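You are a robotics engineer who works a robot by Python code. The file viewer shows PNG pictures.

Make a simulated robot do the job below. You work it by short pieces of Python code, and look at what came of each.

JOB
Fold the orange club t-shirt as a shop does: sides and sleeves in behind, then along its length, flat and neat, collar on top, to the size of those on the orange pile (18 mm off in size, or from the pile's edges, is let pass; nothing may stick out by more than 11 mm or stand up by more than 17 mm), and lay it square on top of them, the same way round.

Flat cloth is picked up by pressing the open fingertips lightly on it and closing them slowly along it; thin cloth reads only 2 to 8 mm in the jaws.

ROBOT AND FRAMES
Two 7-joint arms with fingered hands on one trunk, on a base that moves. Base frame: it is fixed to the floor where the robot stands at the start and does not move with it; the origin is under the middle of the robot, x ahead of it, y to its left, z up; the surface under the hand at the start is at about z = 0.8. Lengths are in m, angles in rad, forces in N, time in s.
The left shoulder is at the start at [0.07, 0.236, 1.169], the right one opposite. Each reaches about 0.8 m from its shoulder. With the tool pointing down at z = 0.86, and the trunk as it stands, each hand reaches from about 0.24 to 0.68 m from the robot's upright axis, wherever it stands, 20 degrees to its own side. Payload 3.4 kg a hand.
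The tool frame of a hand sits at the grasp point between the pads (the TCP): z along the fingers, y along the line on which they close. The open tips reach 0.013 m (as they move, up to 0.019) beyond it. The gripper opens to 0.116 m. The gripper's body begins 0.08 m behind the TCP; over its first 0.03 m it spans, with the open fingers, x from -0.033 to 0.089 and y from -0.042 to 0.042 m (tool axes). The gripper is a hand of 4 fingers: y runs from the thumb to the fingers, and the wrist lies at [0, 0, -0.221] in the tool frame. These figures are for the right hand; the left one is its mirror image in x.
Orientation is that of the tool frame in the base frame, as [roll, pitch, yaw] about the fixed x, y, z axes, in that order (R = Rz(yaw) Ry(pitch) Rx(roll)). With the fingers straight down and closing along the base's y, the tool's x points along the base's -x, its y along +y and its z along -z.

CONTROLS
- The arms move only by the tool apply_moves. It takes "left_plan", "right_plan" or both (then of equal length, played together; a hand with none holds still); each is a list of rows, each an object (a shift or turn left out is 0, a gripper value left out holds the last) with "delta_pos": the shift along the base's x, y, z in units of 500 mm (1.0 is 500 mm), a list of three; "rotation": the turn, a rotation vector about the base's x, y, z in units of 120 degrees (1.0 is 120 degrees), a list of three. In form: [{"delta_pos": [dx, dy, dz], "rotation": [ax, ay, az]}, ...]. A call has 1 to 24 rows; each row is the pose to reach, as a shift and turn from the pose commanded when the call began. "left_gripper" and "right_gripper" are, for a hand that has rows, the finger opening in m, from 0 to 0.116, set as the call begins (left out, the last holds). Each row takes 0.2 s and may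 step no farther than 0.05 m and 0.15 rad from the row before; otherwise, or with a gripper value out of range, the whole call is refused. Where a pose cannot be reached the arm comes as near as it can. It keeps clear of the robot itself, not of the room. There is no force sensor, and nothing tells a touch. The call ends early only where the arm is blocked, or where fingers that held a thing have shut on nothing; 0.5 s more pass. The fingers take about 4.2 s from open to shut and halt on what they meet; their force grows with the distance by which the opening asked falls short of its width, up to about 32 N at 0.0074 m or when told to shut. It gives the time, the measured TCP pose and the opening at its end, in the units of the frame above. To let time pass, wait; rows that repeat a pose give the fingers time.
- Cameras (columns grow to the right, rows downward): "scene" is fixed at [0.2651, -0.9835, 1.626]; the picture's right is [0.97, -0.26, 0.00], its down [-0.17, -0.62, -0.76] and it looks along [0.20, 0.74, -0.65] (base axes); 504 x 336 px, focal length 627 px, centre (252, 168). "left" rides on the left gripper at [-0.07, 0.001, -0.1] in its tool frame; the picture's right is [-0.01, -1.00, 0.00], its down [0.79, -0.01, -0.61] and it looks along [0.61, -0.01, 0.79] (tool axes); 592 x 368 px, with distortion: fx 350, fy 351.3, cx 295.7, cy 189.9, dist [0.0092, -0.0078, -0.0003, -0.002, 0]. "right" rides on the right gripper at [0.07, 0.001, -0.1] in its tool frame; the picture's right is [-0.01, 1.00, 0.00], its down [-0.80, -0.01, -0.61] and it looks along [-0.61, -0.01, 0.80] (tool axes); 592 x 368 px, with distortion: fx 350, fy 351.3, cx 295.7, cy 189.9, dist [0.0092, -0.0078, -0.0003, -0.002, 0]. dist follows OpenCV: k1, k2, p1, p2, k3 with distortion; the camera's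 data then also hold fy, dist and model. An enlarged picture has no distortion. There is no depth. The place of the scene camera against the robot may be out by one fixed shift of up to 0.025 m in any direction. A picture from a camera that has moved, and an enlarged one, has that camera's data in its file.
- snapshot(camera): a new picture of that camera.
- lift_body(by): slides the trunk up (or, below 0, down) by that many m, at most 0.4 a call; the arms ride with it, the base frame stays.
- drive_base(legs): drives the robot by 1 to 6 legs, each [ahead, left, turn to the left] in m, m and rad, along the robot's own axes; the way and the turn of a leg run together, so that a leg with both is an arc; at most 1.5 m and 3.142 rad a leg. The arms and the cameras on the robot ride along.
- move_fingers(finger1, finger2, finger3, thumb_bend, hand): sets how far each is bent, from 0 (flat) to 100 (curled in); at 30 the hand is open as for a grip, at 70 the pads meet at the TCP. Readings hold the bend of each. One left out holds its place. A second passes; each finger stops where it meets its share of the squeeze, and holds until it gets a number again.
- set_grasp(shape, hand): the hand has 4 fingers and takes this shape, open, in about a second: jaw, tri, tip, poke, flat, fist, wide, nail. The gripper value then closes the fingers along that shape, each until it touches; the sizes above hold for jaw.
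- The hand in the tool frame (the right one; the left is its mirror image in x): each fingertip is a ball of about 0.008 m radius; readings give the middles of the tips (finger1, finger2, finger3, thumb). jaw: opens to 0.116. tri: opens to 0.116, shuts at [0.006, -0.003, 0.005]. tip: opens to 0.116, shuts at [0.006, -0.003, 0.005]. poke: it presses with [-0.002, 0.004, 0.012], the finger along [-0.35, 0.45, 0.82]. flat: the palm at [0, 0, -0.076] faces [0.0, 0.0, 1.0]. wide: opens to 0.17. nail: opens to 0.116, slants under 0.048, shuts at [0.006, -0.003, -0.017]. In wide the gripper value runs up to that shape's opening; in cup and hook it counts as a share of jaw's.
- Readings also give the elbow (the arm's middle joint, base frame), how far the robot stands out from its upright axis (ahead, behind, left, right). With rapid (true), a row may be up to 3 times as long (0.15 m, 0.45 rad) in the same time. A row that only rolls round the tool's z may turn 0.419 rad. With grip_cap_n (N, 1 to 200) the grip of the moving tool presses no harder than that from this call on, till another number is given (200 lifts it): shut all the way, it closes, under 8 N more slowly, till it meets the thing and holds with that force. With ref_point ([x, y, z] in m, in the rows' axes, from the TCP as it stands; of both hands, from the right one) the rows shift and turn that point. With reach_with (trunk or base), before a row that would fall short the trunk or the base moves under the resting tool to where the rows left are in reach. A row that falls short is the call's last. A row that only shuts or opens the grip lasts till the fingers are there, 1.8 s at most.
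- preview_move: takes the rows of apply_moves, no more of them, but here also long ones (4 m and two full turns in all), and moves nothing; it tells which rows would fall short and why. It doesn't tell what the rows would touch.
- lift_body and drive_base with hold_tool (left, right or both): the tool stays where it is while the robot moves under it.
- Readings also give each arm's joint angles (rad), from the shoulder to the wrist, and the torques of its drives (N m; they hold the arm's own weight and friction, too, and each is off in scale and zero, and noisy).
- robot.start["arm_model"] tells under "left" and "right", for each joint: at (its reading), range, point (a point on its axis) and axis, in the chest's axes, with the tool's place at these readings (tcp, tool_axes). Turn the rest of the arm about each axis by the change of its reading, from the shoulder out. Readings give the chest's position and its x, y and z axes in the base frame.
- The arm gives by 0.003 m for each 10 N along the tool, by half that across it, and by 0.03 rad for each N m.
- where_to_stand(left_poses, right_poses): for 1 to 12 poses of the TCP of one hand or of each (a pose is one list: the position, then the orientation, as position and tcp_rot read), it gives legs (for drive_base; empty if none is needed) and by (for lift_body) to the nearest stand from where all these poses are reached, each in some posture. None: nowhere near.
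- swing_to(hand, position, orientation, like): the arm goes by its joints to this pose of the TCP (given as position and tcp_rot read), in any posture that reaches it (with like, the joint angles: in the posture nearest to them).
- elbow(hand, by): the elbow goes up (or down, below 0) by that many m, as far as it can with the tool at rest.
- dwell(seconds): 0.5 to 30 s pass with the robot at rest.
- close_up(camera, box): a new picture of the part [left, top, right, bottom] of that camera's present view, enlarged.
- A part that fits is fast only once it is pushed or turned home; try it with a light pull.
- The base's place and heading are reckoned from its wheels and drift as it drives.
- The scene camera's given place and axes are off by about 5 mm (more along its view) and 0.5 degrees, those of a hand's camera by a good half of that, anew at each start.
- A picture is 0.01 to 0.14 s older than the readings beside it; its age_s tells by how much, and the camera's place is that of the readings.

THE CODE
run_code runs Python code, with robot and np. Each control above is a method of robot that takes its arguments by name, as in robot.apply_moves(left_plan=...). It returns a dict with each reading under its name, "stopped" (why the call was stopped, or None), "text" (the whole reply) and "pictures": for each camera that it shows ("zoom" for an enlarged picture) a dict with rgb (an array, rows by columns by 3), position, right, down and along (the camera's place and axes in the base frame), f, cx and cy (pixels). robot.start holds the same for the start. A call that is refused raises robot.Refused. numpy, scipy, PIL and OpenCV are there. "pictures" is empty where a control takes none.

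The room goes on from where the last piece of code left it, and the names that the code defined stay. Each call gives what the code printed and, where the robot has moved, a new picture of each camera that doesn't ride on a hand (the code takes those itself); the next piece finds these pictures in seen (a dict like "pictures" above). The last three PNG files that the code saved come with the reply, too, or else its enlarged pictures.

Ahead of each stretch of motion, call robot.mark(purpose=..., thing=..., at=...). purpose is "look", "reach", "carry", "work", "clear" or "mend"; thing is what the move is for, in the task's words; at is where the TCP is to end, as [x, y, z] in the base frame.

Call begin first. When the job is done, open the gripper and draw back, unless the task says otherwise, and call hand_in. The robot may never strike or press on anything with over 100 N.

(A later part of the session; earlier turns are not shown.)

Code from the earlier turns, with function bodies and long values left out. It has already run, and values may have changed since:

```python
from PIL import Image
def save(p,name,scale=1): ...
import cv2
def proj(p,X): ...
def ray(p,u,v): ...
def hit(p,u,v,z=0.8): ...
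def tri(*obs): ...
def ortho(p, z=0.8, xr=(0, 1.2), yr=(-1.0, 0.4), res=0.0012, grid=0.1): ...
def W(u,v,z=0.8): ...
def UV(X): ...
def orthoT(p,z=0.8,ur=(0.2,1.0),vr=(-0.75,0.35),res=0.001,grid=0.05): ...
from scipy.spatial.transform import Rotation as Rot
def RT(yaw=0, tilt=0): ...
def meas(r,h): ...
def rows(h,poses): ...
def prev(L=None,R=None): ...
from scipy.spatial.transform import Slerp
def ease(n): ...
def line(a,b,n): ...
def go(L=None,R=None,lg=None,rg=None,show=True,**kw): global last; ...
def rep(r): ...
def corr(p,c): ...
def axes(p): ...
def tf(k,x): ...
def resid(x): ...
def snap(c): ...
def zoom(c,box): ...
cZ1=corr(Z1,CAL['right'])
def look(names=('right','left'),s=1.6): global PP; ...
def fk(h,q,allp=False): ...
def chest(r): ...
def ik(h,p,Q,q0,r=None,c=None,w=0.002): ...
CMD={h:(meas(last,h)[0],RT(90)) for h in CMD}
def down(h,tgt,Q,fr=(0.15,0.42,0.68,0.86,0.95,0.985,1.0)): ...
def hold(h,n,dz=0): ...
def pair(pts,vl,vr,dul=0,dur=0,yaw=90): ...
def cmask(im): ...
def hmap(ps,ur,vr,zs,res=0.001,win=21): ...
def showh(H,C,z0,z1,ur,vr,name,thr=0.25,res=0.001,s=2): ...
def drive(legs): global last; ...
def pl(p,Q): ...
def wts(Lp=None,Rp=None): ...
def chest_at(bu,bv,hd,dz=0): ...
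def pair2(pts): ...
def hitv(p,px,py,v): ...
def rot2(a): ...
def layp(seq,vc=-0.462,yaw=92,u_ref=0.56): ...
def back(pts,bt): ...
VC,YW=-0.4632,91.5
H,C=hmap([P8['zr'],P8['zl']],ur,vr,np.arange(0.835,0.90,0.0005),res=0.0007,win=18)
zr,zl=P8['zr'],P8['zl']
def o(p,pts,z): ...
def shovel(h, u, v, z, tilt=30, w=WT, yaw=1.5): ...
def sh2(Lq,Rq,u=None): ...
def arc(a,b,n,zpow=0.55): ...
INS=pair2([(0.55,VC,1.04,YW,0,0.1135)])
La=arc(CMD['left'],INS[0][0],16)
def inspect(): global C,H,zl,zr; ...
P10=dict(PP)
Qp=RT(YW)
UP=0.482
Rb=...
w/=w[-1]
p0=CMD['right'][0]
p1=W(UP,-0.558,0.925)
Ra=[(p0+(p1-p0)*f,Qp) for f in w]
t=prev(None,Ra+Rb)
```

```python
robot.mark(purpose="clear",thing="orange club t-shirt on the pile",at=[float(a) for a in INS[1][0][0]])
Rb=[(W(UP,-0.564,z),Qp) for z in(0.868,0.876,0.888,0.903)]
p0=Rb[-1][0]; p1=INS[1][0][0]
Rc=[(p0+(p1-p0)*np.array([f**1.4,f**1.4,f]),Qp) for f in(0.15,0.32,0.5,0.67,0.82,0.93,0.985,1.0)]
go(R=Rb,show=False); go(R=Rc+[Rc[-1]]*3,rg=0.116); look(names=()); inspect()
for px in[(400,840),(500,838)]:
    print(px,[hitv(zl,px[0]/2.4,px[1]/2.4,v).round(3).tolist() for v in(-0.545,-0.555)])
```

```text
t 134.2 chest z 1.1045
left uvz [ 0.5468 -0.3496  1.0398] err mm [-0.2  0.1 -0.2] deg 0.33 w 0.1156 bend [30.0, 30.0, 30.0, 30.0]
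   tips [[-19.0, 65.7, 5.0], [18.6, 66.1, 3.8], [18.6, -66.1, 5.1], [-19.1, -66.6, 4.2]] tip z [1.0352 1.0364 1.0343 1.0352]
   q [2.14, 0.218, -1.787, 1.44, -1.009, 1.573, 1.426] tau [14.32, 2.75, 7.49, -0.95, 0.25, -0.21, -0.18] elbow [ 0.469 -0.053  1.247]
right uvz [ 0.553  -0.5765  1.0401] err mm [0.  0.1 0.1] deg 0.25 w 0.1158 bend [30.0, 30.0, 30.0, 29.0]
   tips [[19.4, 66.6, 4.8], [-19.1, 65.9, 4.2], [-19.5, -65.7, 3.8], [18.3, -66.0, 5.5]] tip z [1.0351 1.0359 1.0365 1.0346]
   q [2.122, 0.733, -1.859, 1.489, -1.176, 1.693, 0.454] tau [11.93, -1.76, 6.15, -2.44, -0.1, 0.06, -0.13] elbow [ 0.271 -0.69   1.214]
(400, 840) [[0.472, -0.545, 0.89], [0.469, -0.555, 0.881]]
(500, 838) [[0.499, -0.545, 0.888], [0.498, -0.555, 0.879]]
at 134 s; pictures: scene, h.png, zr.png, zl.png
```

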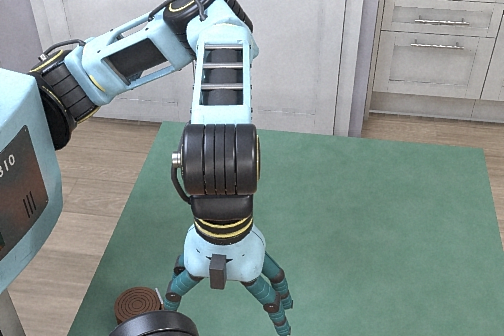

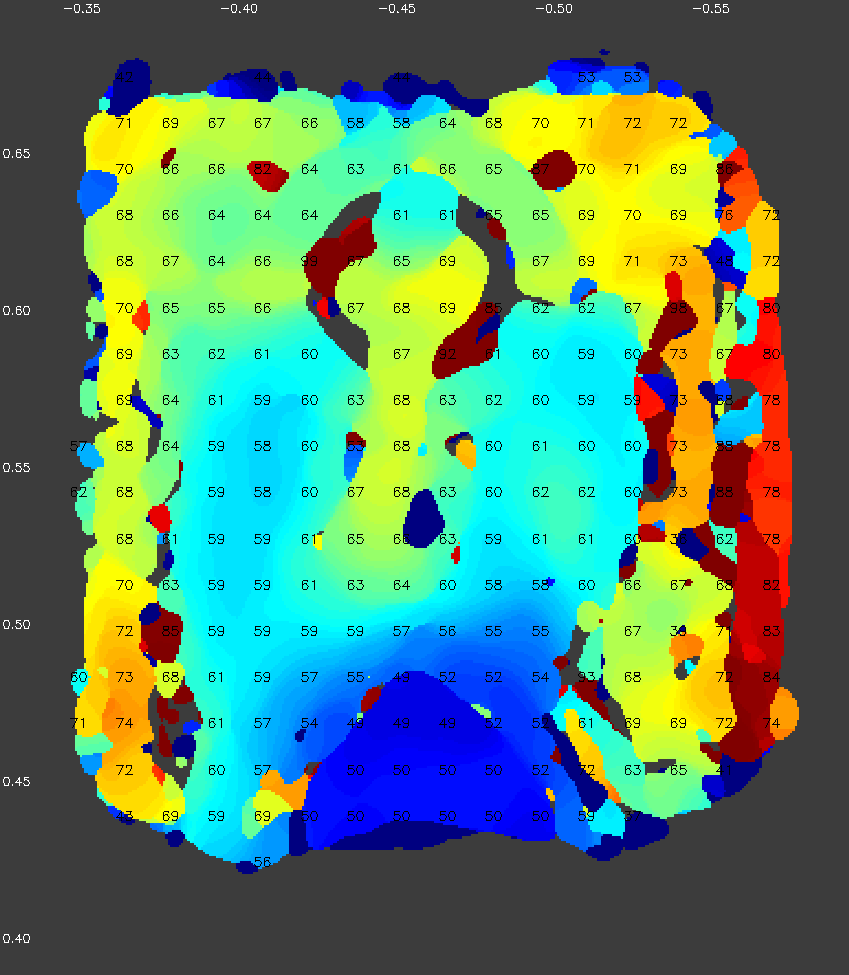

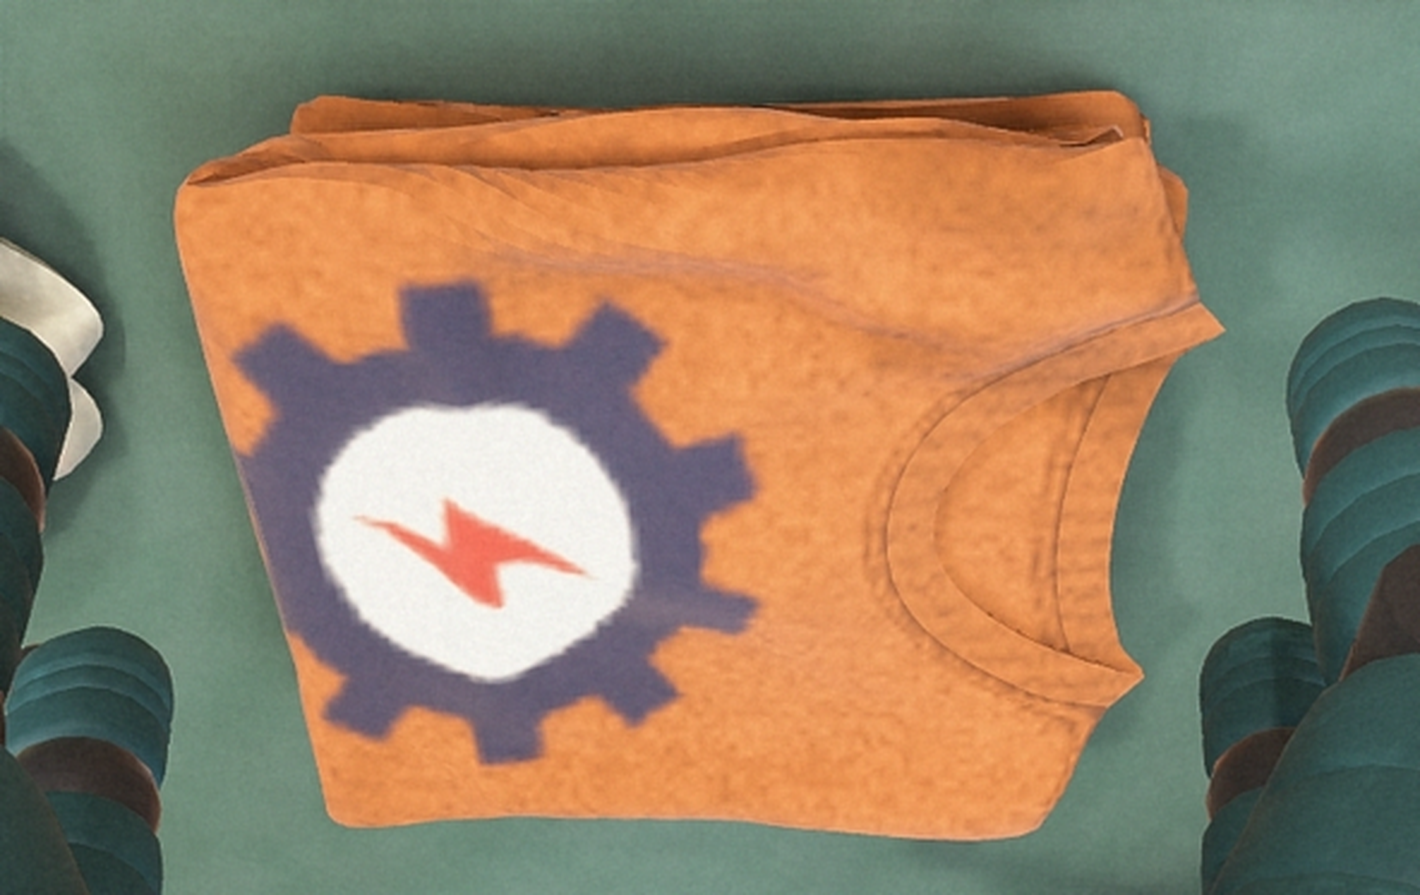

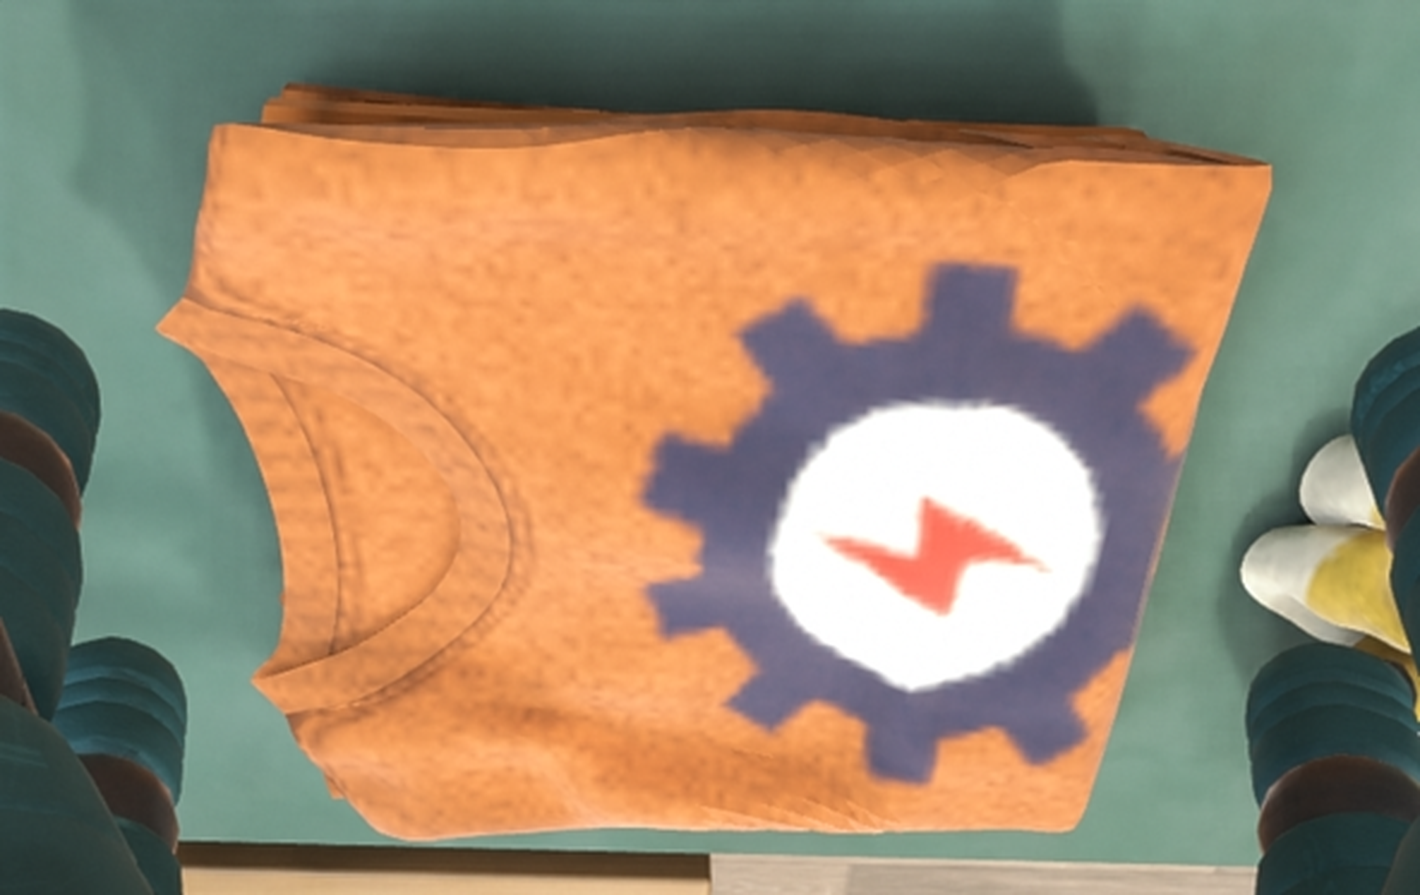

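```python
P11=dict(PP); P11['zr']=zr; P11['zl']=zl
print('R hem layer',o(zr,[(1115,127),(1030,133),(950,119),(850,112),(700,108),(600,112),(500,123),(400,132),(275,140)],0.849))
print('R top layer',o(zr,[(1145,140),(1060,146),(950,139),(850,141),(750,155),(600,168),(450,166),(300,163),(180,190)],0.865))
print('L hem layer',o(zl,[(600,116),(760,110),(900,120),(1050,135),(1150,141)],0.848))
print('L top layer',o(zl,[(216,124),(350,126),(500,127),(680,127),(900,140),(1100,163),(1273,166)],0.865))
good=C>0.45; print('median top',np.median(H[good]))
save(zoom('right',[270,30,450,140]),'zr2.png',2.2); save(zoom('left',[150,25,330,135]),'zl2.png',2.2)
```

```text
R hem layer [[0.46, -0.567], [0.479, -0.565], [0.498, -0.568], [0.52, -0.569], [0.553, -0.569], [0.576, -0.568], [0.598, -0.565], [0.621, -0.563], [0.649, -0.56]]
R top layer [[0.458, -0.569], [0.476, -0.567], [0.5, -0.568], [0.521, -0.567], [0.542, -0.564], [0.575, -0.561], [0.607, -0.56], [0.639, -0.56], [0.667, -0.554]]
L hem layer [[0.525, -0.361], [0.56, -0.358], [0.591, -0.359], [0.624, -0.361], [0.646, -0.362]]
L top layer [[0.447, -0.36], [0.475, -0.36], [0.505, -0.359], [0.543, -0.357], [0.588, -0.358], [0.631, -0.362], [0.667, -0.361]]
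median top 0.8634999999999968
at 134 s; pictures: zr2.png, zl2.png
```

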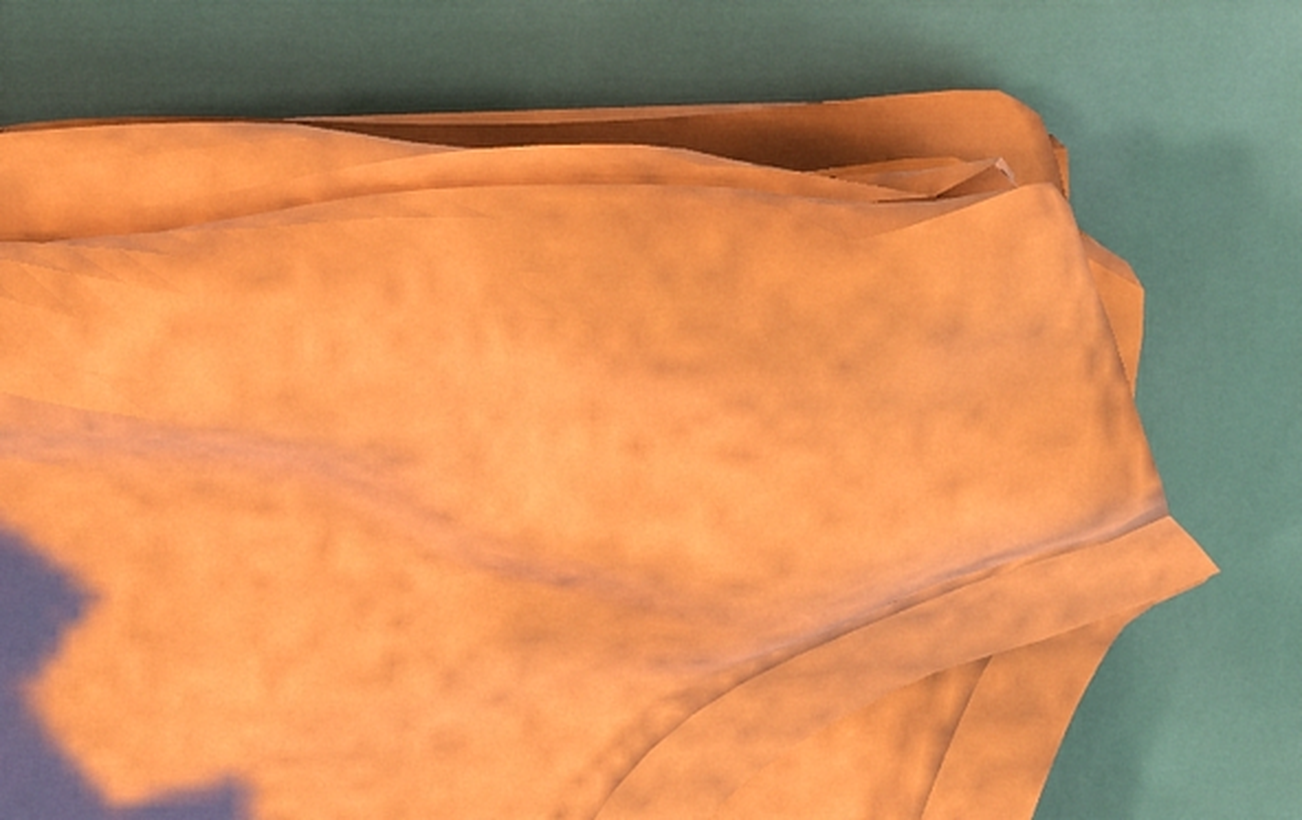

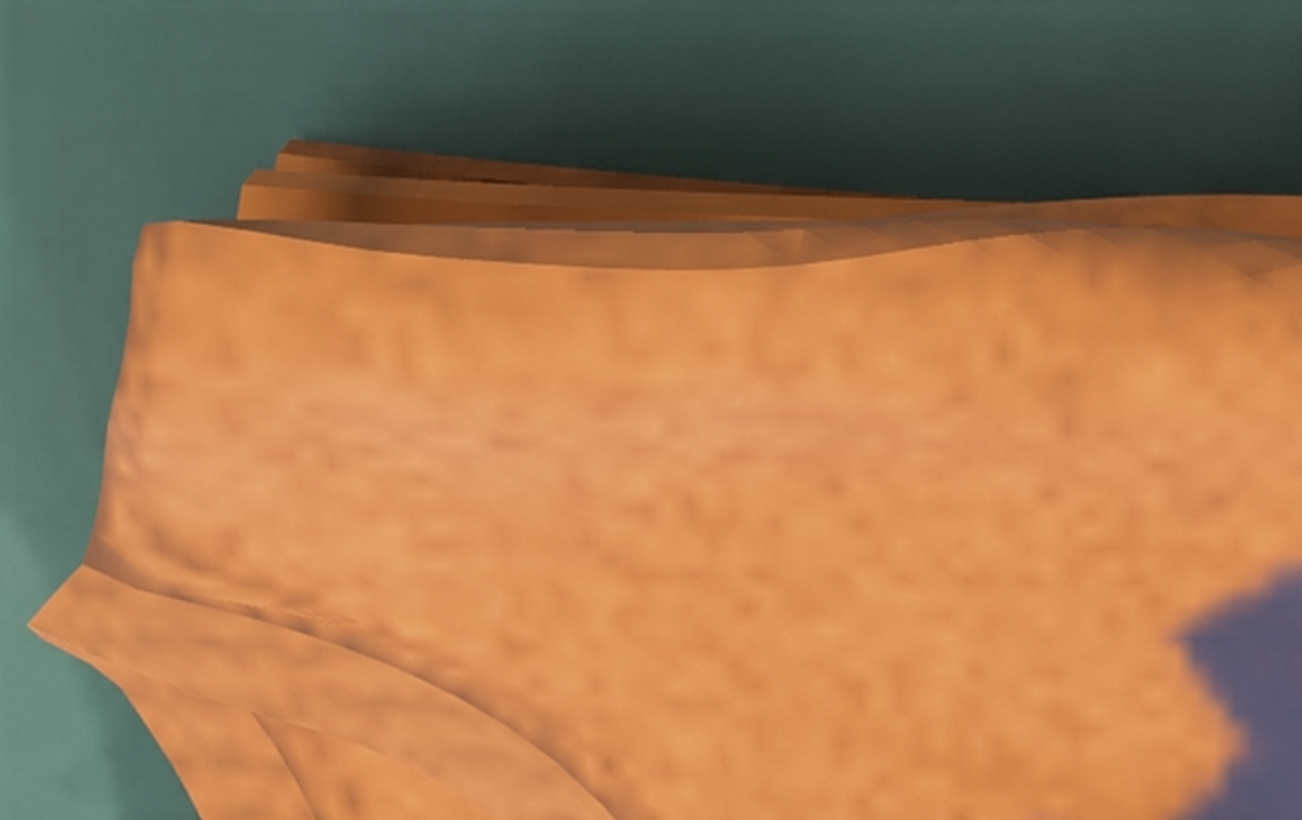

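```python
QL,QR=RT(90),RT(94)
def sq(dl,dr,z): return (W(0.555,-0.341+dl,z),QL),(W(0.526,-0.5855-dr,z),QR)
robot.mark(purpose="mend",thing="orange club t-shirt, square its sides",at=[float(a) for a in sq(0,0,0.856)[1][0]])
e0=sq(0.024,0.024,0.885)
def seg(a,b,fr):
    s=Slerp([0,1],Rot.concatenate([a[1],b[1]])); return [(a[0]+(b[0]-a[0])*f,s(min(f,1))) for f in fr]
w=np.cumsum(np.r_[0.4,0.8,np.ones(8)]); w/=w[-1]
steps=[(0.024,0.024,0.871),(0.022,0.022,0.861),(0.018,0.018,0.857),(0.013,0.013,0.856),(0.009,0.009,0.856),(0.005,0.005,0.856),(0.002,0.002,0.856),(0,0,0.856)]
La=seg(CMD['left'],e0[0],w)+[sq(*s)[0] for s in steps]; Ra=seg(CMD['right'],e0[1],w)+[sq(*s)[1] for s in steps]
t=prev(La,Ra); print(t[:100])
if t.startswith('every'): go(La,Ra,lg=0.044,rg=0.054); look(s=1.8)
```

```text
every row is in reach
left fingertips at the last pose, as now bent (base frame): [[0.315, -0.493, 0
t 138.4 chest z 1.1058
left uvz [ 0.5547 -0.3407  0.8553] err mm [-0.3  0.3 -0.7] deg 0.58 w 0.0428 bend [55.0, 55.0, 55.0, 55.0]
   tips [[-19.2, 29.7, 5.6], [19.0, 29.7, 4.8], [19.6, -29.5, 4.8], [-19.6, -31.0, 4.6]] tip z [0.85   0.8506 0.8502 0.8506]
   q [1.883, 0.222, -2.019, 1.587, -1.246, 1.208, 1.48] tau [15.74, 1.92, 8.26, -0.09, 0.29, -0.25, -0.14] elbow [ 0.499 -0.057  1.178]
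right uvz [ 0.5258 -0.5852  0.8558] err mm [-0.2  0.3 -0.2] deg 0.24 w 0.0538 bend [52.0, 51.0, 52.0, 51.0]
   tips [[19.2, 34.8, 4.2], [-18.6, 34.6, 3.8], [-18.4, -34.9, 5.2], [19.8, -35.2, 3.5]] tip z [0.8514 0.8519 0.8508 0.8524]
   q [1.859, 0.885, -2.016, 1.761, -1.431, 1.319, 0.508] tau [11.79, -1.36, 6.76, -1.35, 0.04, 0.06, -0.2] elbow [ 0.259 -0.722  1.149]
at 139 s; pictures: scene, right.png, left.png
```

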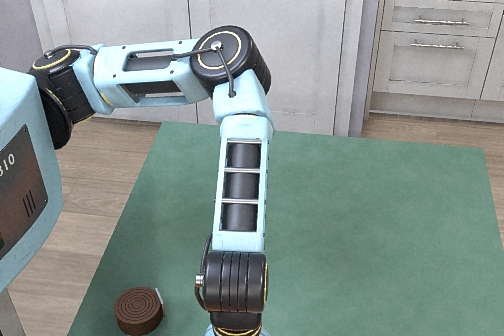

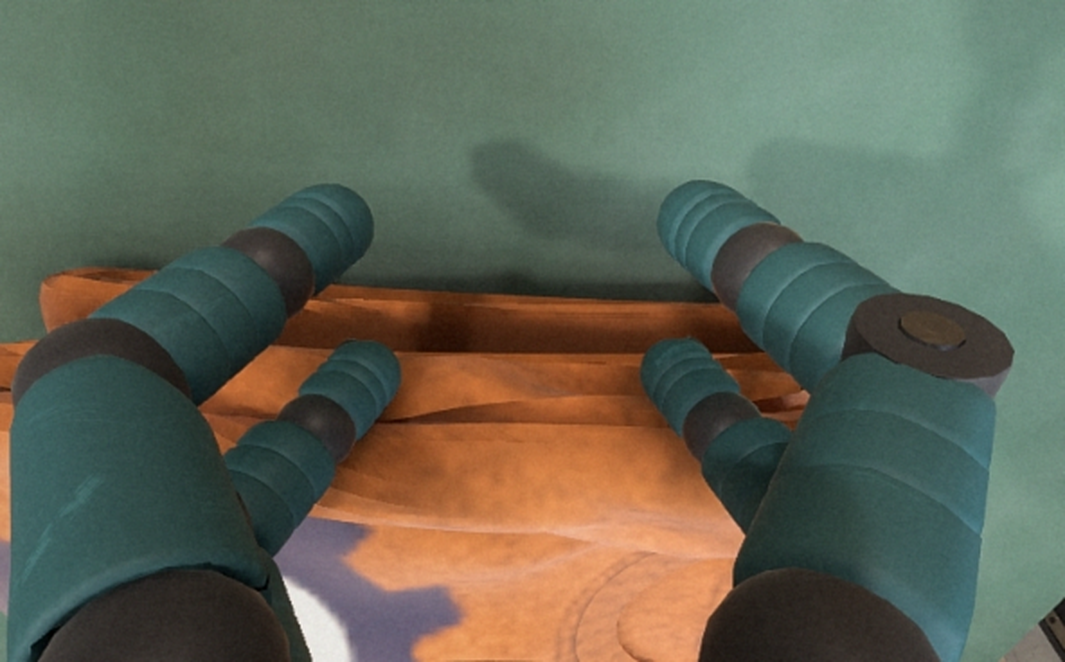

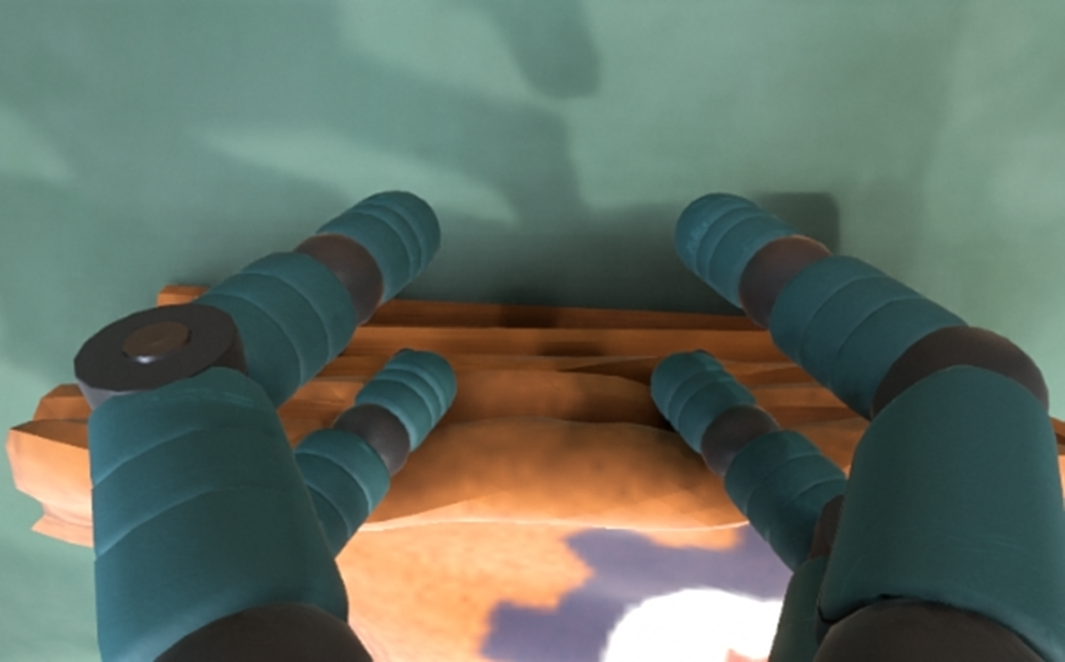

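```python
robot.mark(purpose="clear",thing="orange club t-shirt on the pile",at=[float(a) for a in INS[1][0][0]])
steps=[(0.003,0.003,0.856),(0.009,0.009,0.857),(0.017,0.017,0.861),(0.023,0.023,0.872),(0.025,0.025,0.89)]
Ls=[sq(*s)[0] for s in steps]; Rs=[sq(*s)[1] for s in steps]
fr=(0.15,0.32,0.5,0.67,0.82,0.93,0.985,1.0)
go(Ls+seg(Ls[-1],INS[0][0],fr),Rs+seg(Rs[-1],INS[1][0],fr),lg=0.116,rg=0.116); look(names=()); inspect()
```

```text
t 141.8 chest z 1.1047
left uvz [ 0.5468 -0.3497  1.0393] err mm [-0.2  0.  -0.7] deg 0.39 w 0.1159 bend [30.0, 30.0, 30.0, 28.0]
   tips [[-19.4, 66.2, 4.5], [18.9, 65.9, 4.6], [18.3, -65.6, 4.0], [-18.6, -67.2, 5.0]] tip z [1.0352 1.035  1.0349 1.034 ]
   q [2.14, 0.216, -1.789, 1.438, -1.009, 1.573, 1.424] tau [14.37, 3.15, 7.21, -0.72, 0.23, -0.23, -0.17] elbow [ 0.469 -0.054  1.247]
right uvz [ 0.5527 -0.5761  1.0397] err mm [-0.3  0.6 -0.3] deg 0.46 w 0.1158 bend [30.0, 30.0, 30.0, 30.0]
   tips [[19.2, 66.5, 5.0], [-18.8, 66.2, 5.0], [-18.5, -65.9, 5.4], [17.6, -65.6, 4.5]] tip z [1.0343 1.0346 1.0347 1.0353]
   q [2.112, 0.738, -1.841, 1.492, -1.185, 1.696, 0.463] tau [12.63, -1.45, 6.36, -1.94, -0.03, 0.17, -0.22] elbow [ 0.272 -0.691  1.212]
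at 142 s; pictures: scene, h.png, zr.png, zl.png
```

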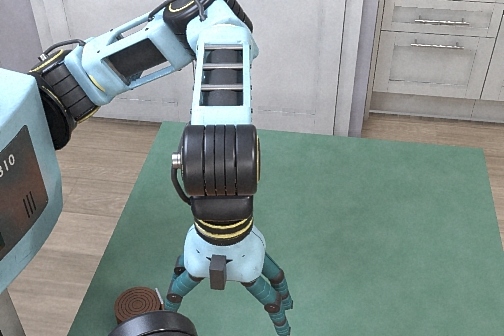

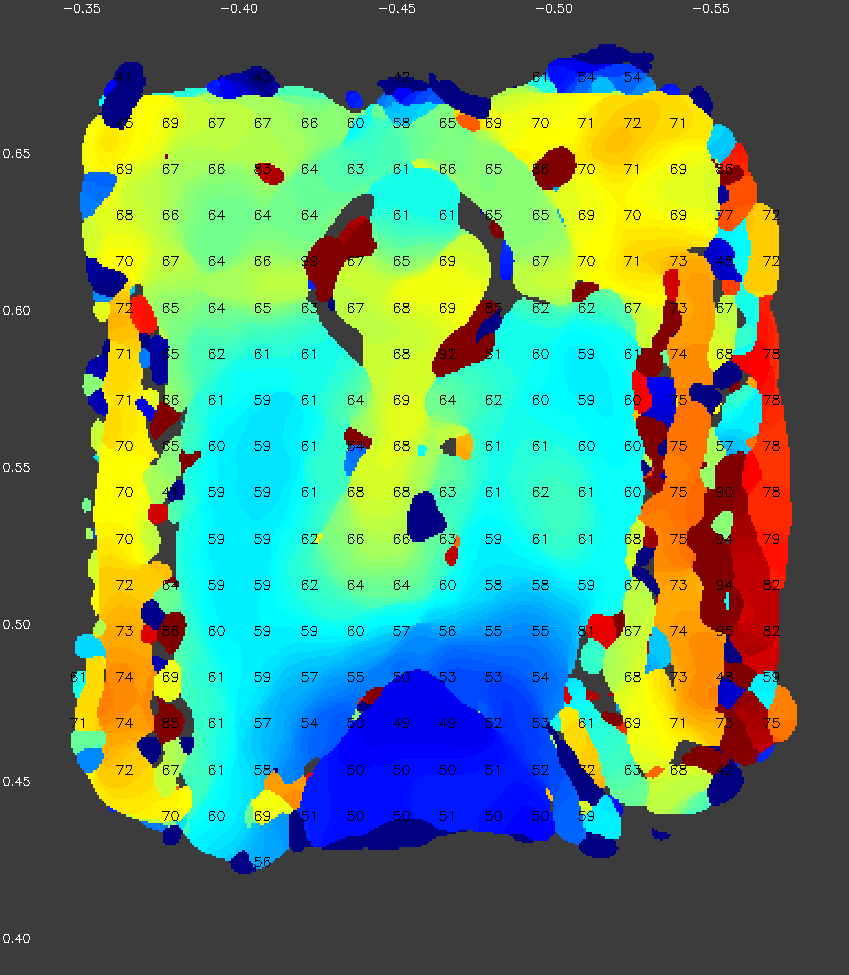

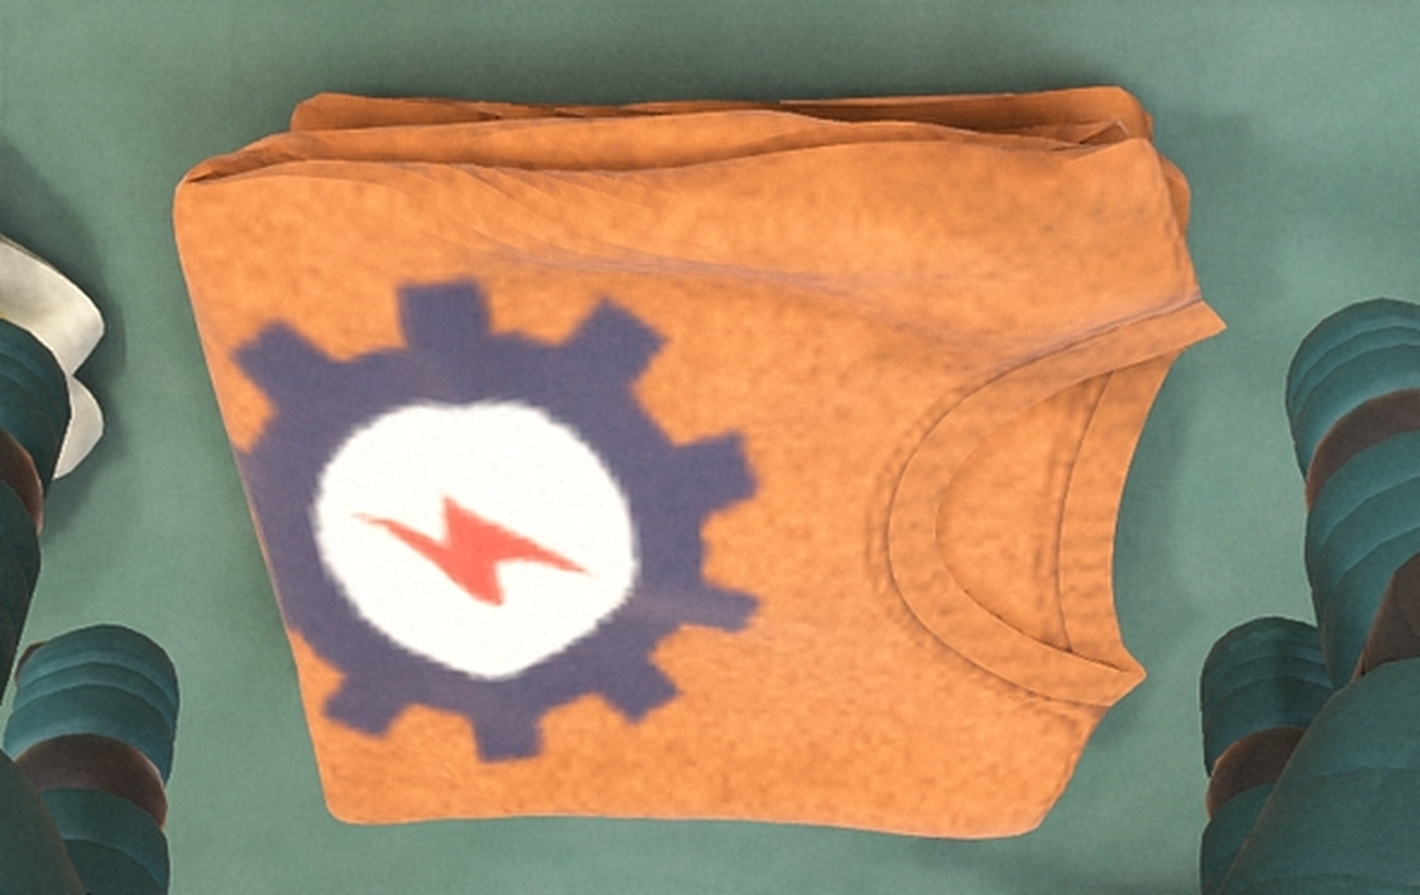

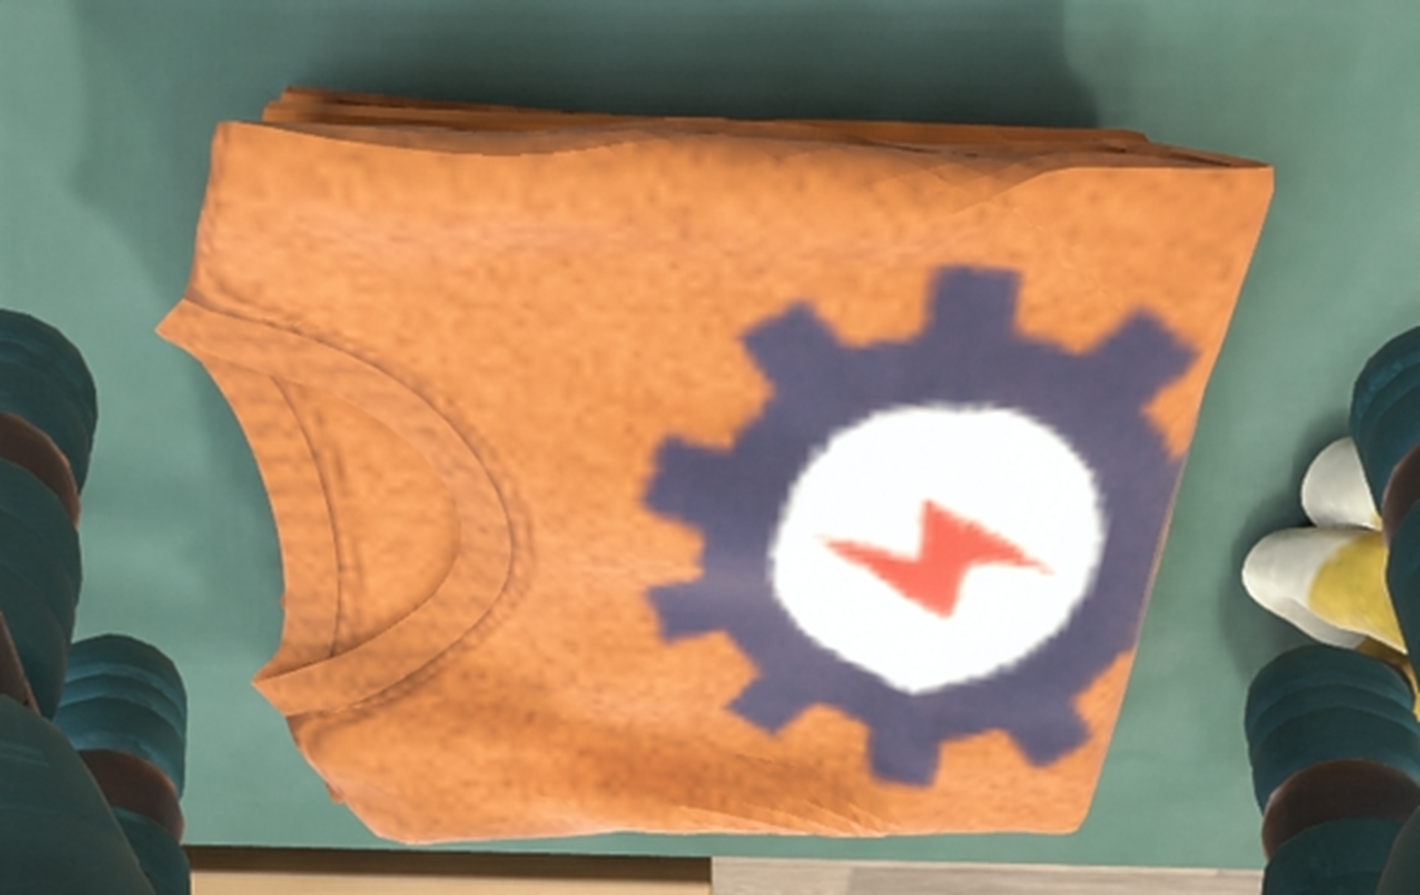

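```python
P12=dict(PP); P12['zr']=zr; P12['zl']=zl
print('R hem layer',o(zr,[(1120,122),(1030,136),(950,125),(850,120),(760,112),(650,113),(550,119),(400,131),(275,138)],0.849))
print('R top layer',o(zr,[(1147,140),(1060,150),(950,143),(850,143),(750,157),(600,170),(450,164),(300,161),(180,188)],0.866))
print('R pile low',o(zr,[(320,93),(600,103),(900,97),(1120,87)],0.815))
print('L hem layer',o(zl,[(600,121),(760,127),(900,140),(1050,143),(1150,142)],0.848))
print('L top layer',o(zl,[(218,122),(350,126),(500,131),(680,131),(900,150),(1100,165),(1273,167)],0.865))
print('L pile low',o(zl,[(288,87),(600,112),(1135,131)],0.812))
print('fold',o(zr,[(173,215),(215,380),(270,580),(328,812)],0.860),o(zl,[(1273,190),(1200,400),(1135,650),(1078,825)],0.860))
for nm,a,b in[('tipR',(1227,326),(253,683)),('tipL',(1145,677),(155,330)),('shR',(1147,140),(385,838)),('shL',(1035,832),(218,122))]:
    X,e=tri((zr,a[0]/2.4,a[1]/2.4),(zl,b[0]/2.4,b[1]/2.4)); print(nm,UV(X).round(4),np.round(e,4))
print('median top',np.median(H[C>0.45]))
for px in[(410,843),(500,838),(620,830),(800,834),(1070,833)]:
    print(px,[hitv(zl,px[0]/2.4,px[1]/2.4,v).round(3).tolist() for v in(-0.555,-0.562)])
Image.fromarray(np.hstack([orthoT(zl,0.862,(0.39,0.70),(-0.46,-0.32),0.0004,0.02),orthoT(zr,0.862,(0.39,0.70),(-0.62,-0.46),0.0004,0.02),orthoT(cZ1,0.836,(0.39,0.70),(-0.62,-0.32),0.0004,0.02)])).save('a.png')
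save(PP['right'],'right.png',1.8); save(PP['left'],'left.png',1.8)
```

```text
R hem layer [[0.46, -0.567], [0.479, -0.563], [0.498, -0.565], [0.52, -0.566], [0.54, -0.567], [0.565, -0.567], [0.587, -0.565], [0.621, -0.562], [0.649, -0.56]]
R top layer [[0.459, -0.568], [0.477, -0.565], [0.5, -0.566], [0.521, -0.566], [0.542, -0.563], [0.575, -0.56], [0.607, -0.56], [0.639, -0.56], [0.666, -0.554]]
R pile low [[0.648, -0.561], [0.579, -0.559], [0.505, -0.562], [0.451, -0.565]]
L hem layer [[0.525, -0.361], [0.56, -0.361], [0.591, -0.363], [0.624, -0.362], [0.646, -0.361]]
L top layer [[0.448, -0.359], [0.475, -0.359], [0.505, -0.359], [0.542, -0.358], [0.588, -0.36], [0.631, -0.362], [0.667, -0.361]]
L pile low [[0.448, -0.366], [0.523, -0.369], [0.655, -0.369]]
fold [[0.672, -0.546], [0.672, -0.505], [0.67, -0.445], [0.67, -0.354]] [[0.671, -0.367], [0.669, -0.417], [0.672, -0.493], [0.672, -0.561]]
tipR [ 0.425  -0.5201  0.8526] [0.0004 0.0004]
tipL [ 0.4206 -0.4105  0.8548] [0.0002 0.0002]
shR [ 0.4599 -0.5679  0.8669] [0.0011 0.0011]
shL [ 0.4477 -0.3584  0.8683] [0.0011 0.0011]
median top 0.8634999999999968
(410, 843) [[0.472, -0.555, 0.88], [0.47, -0.562, 0.874]]
(500, 838) [[0.497, -0.555, 0.878], [0.496, -0.562, 0.871]]
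(620, 830) [[0.532, -0.555, 0.873], [0.532, -0.562, 0.867]]
(800, 834) [[0.585, -0.555, 0.873], [0.586, -0.562, 0.866]]
(1070, 833) [[0.666, -0.555, 0.87], [0.669, -0.562, 0.863]]
at 142 s; pictures: a.png, right.png, left.png
```

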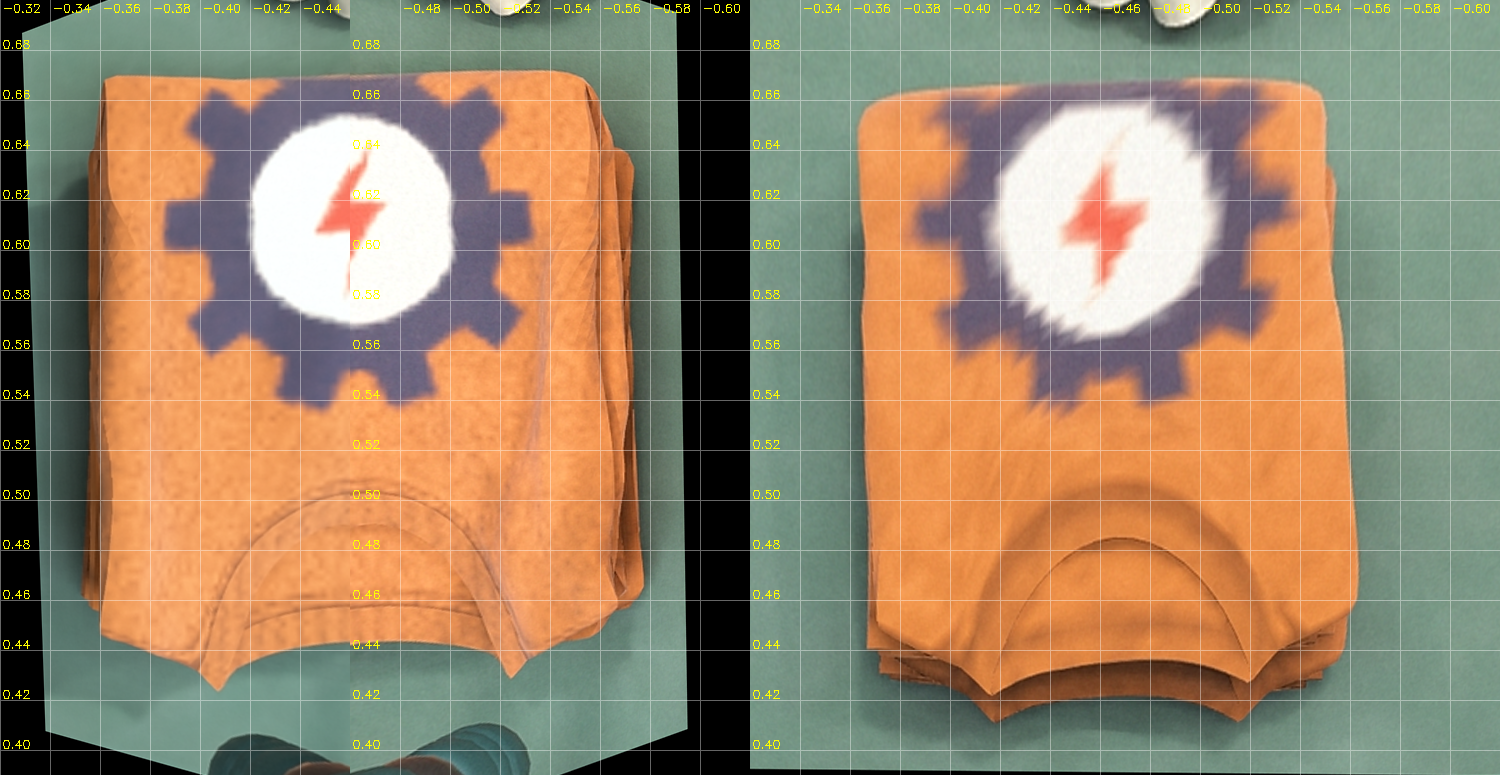

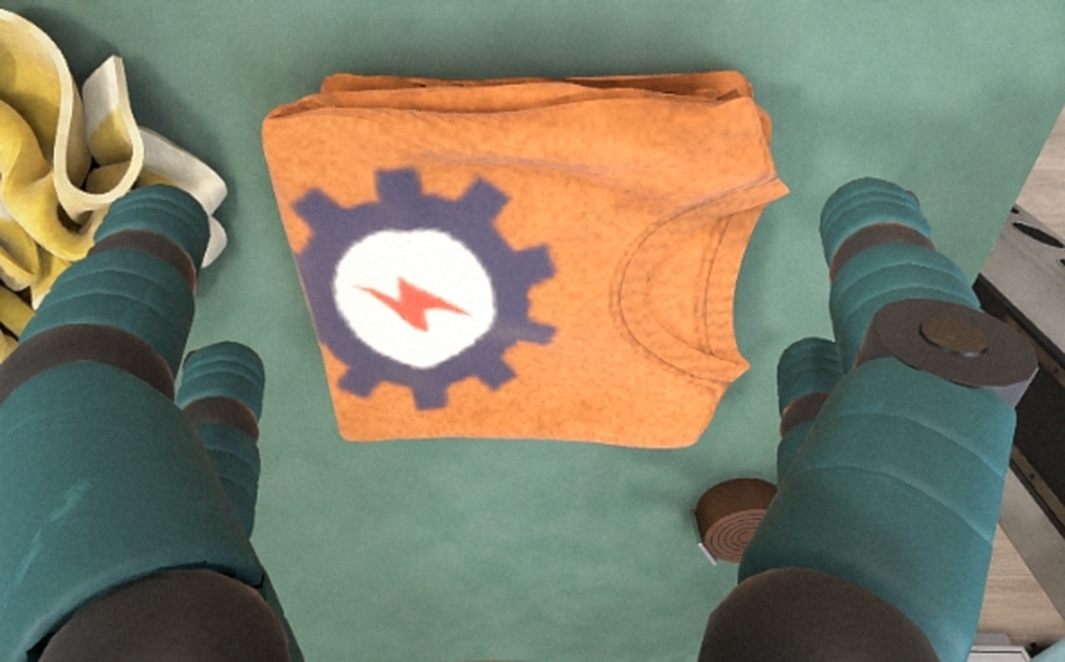

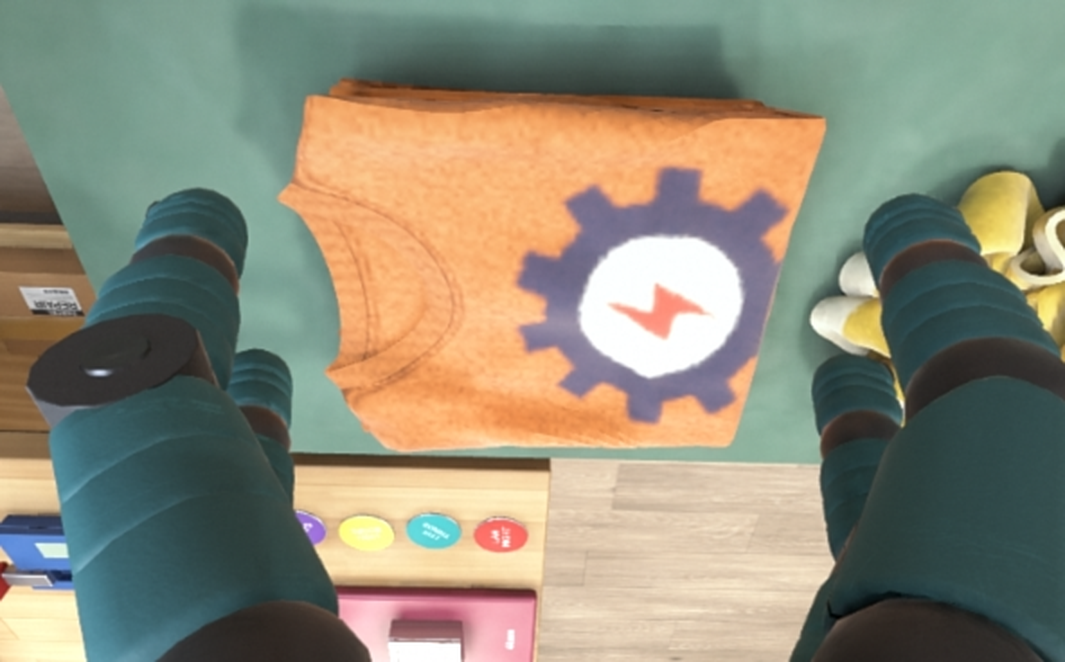

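Request:
hand_in()

```text
Handed in.
```

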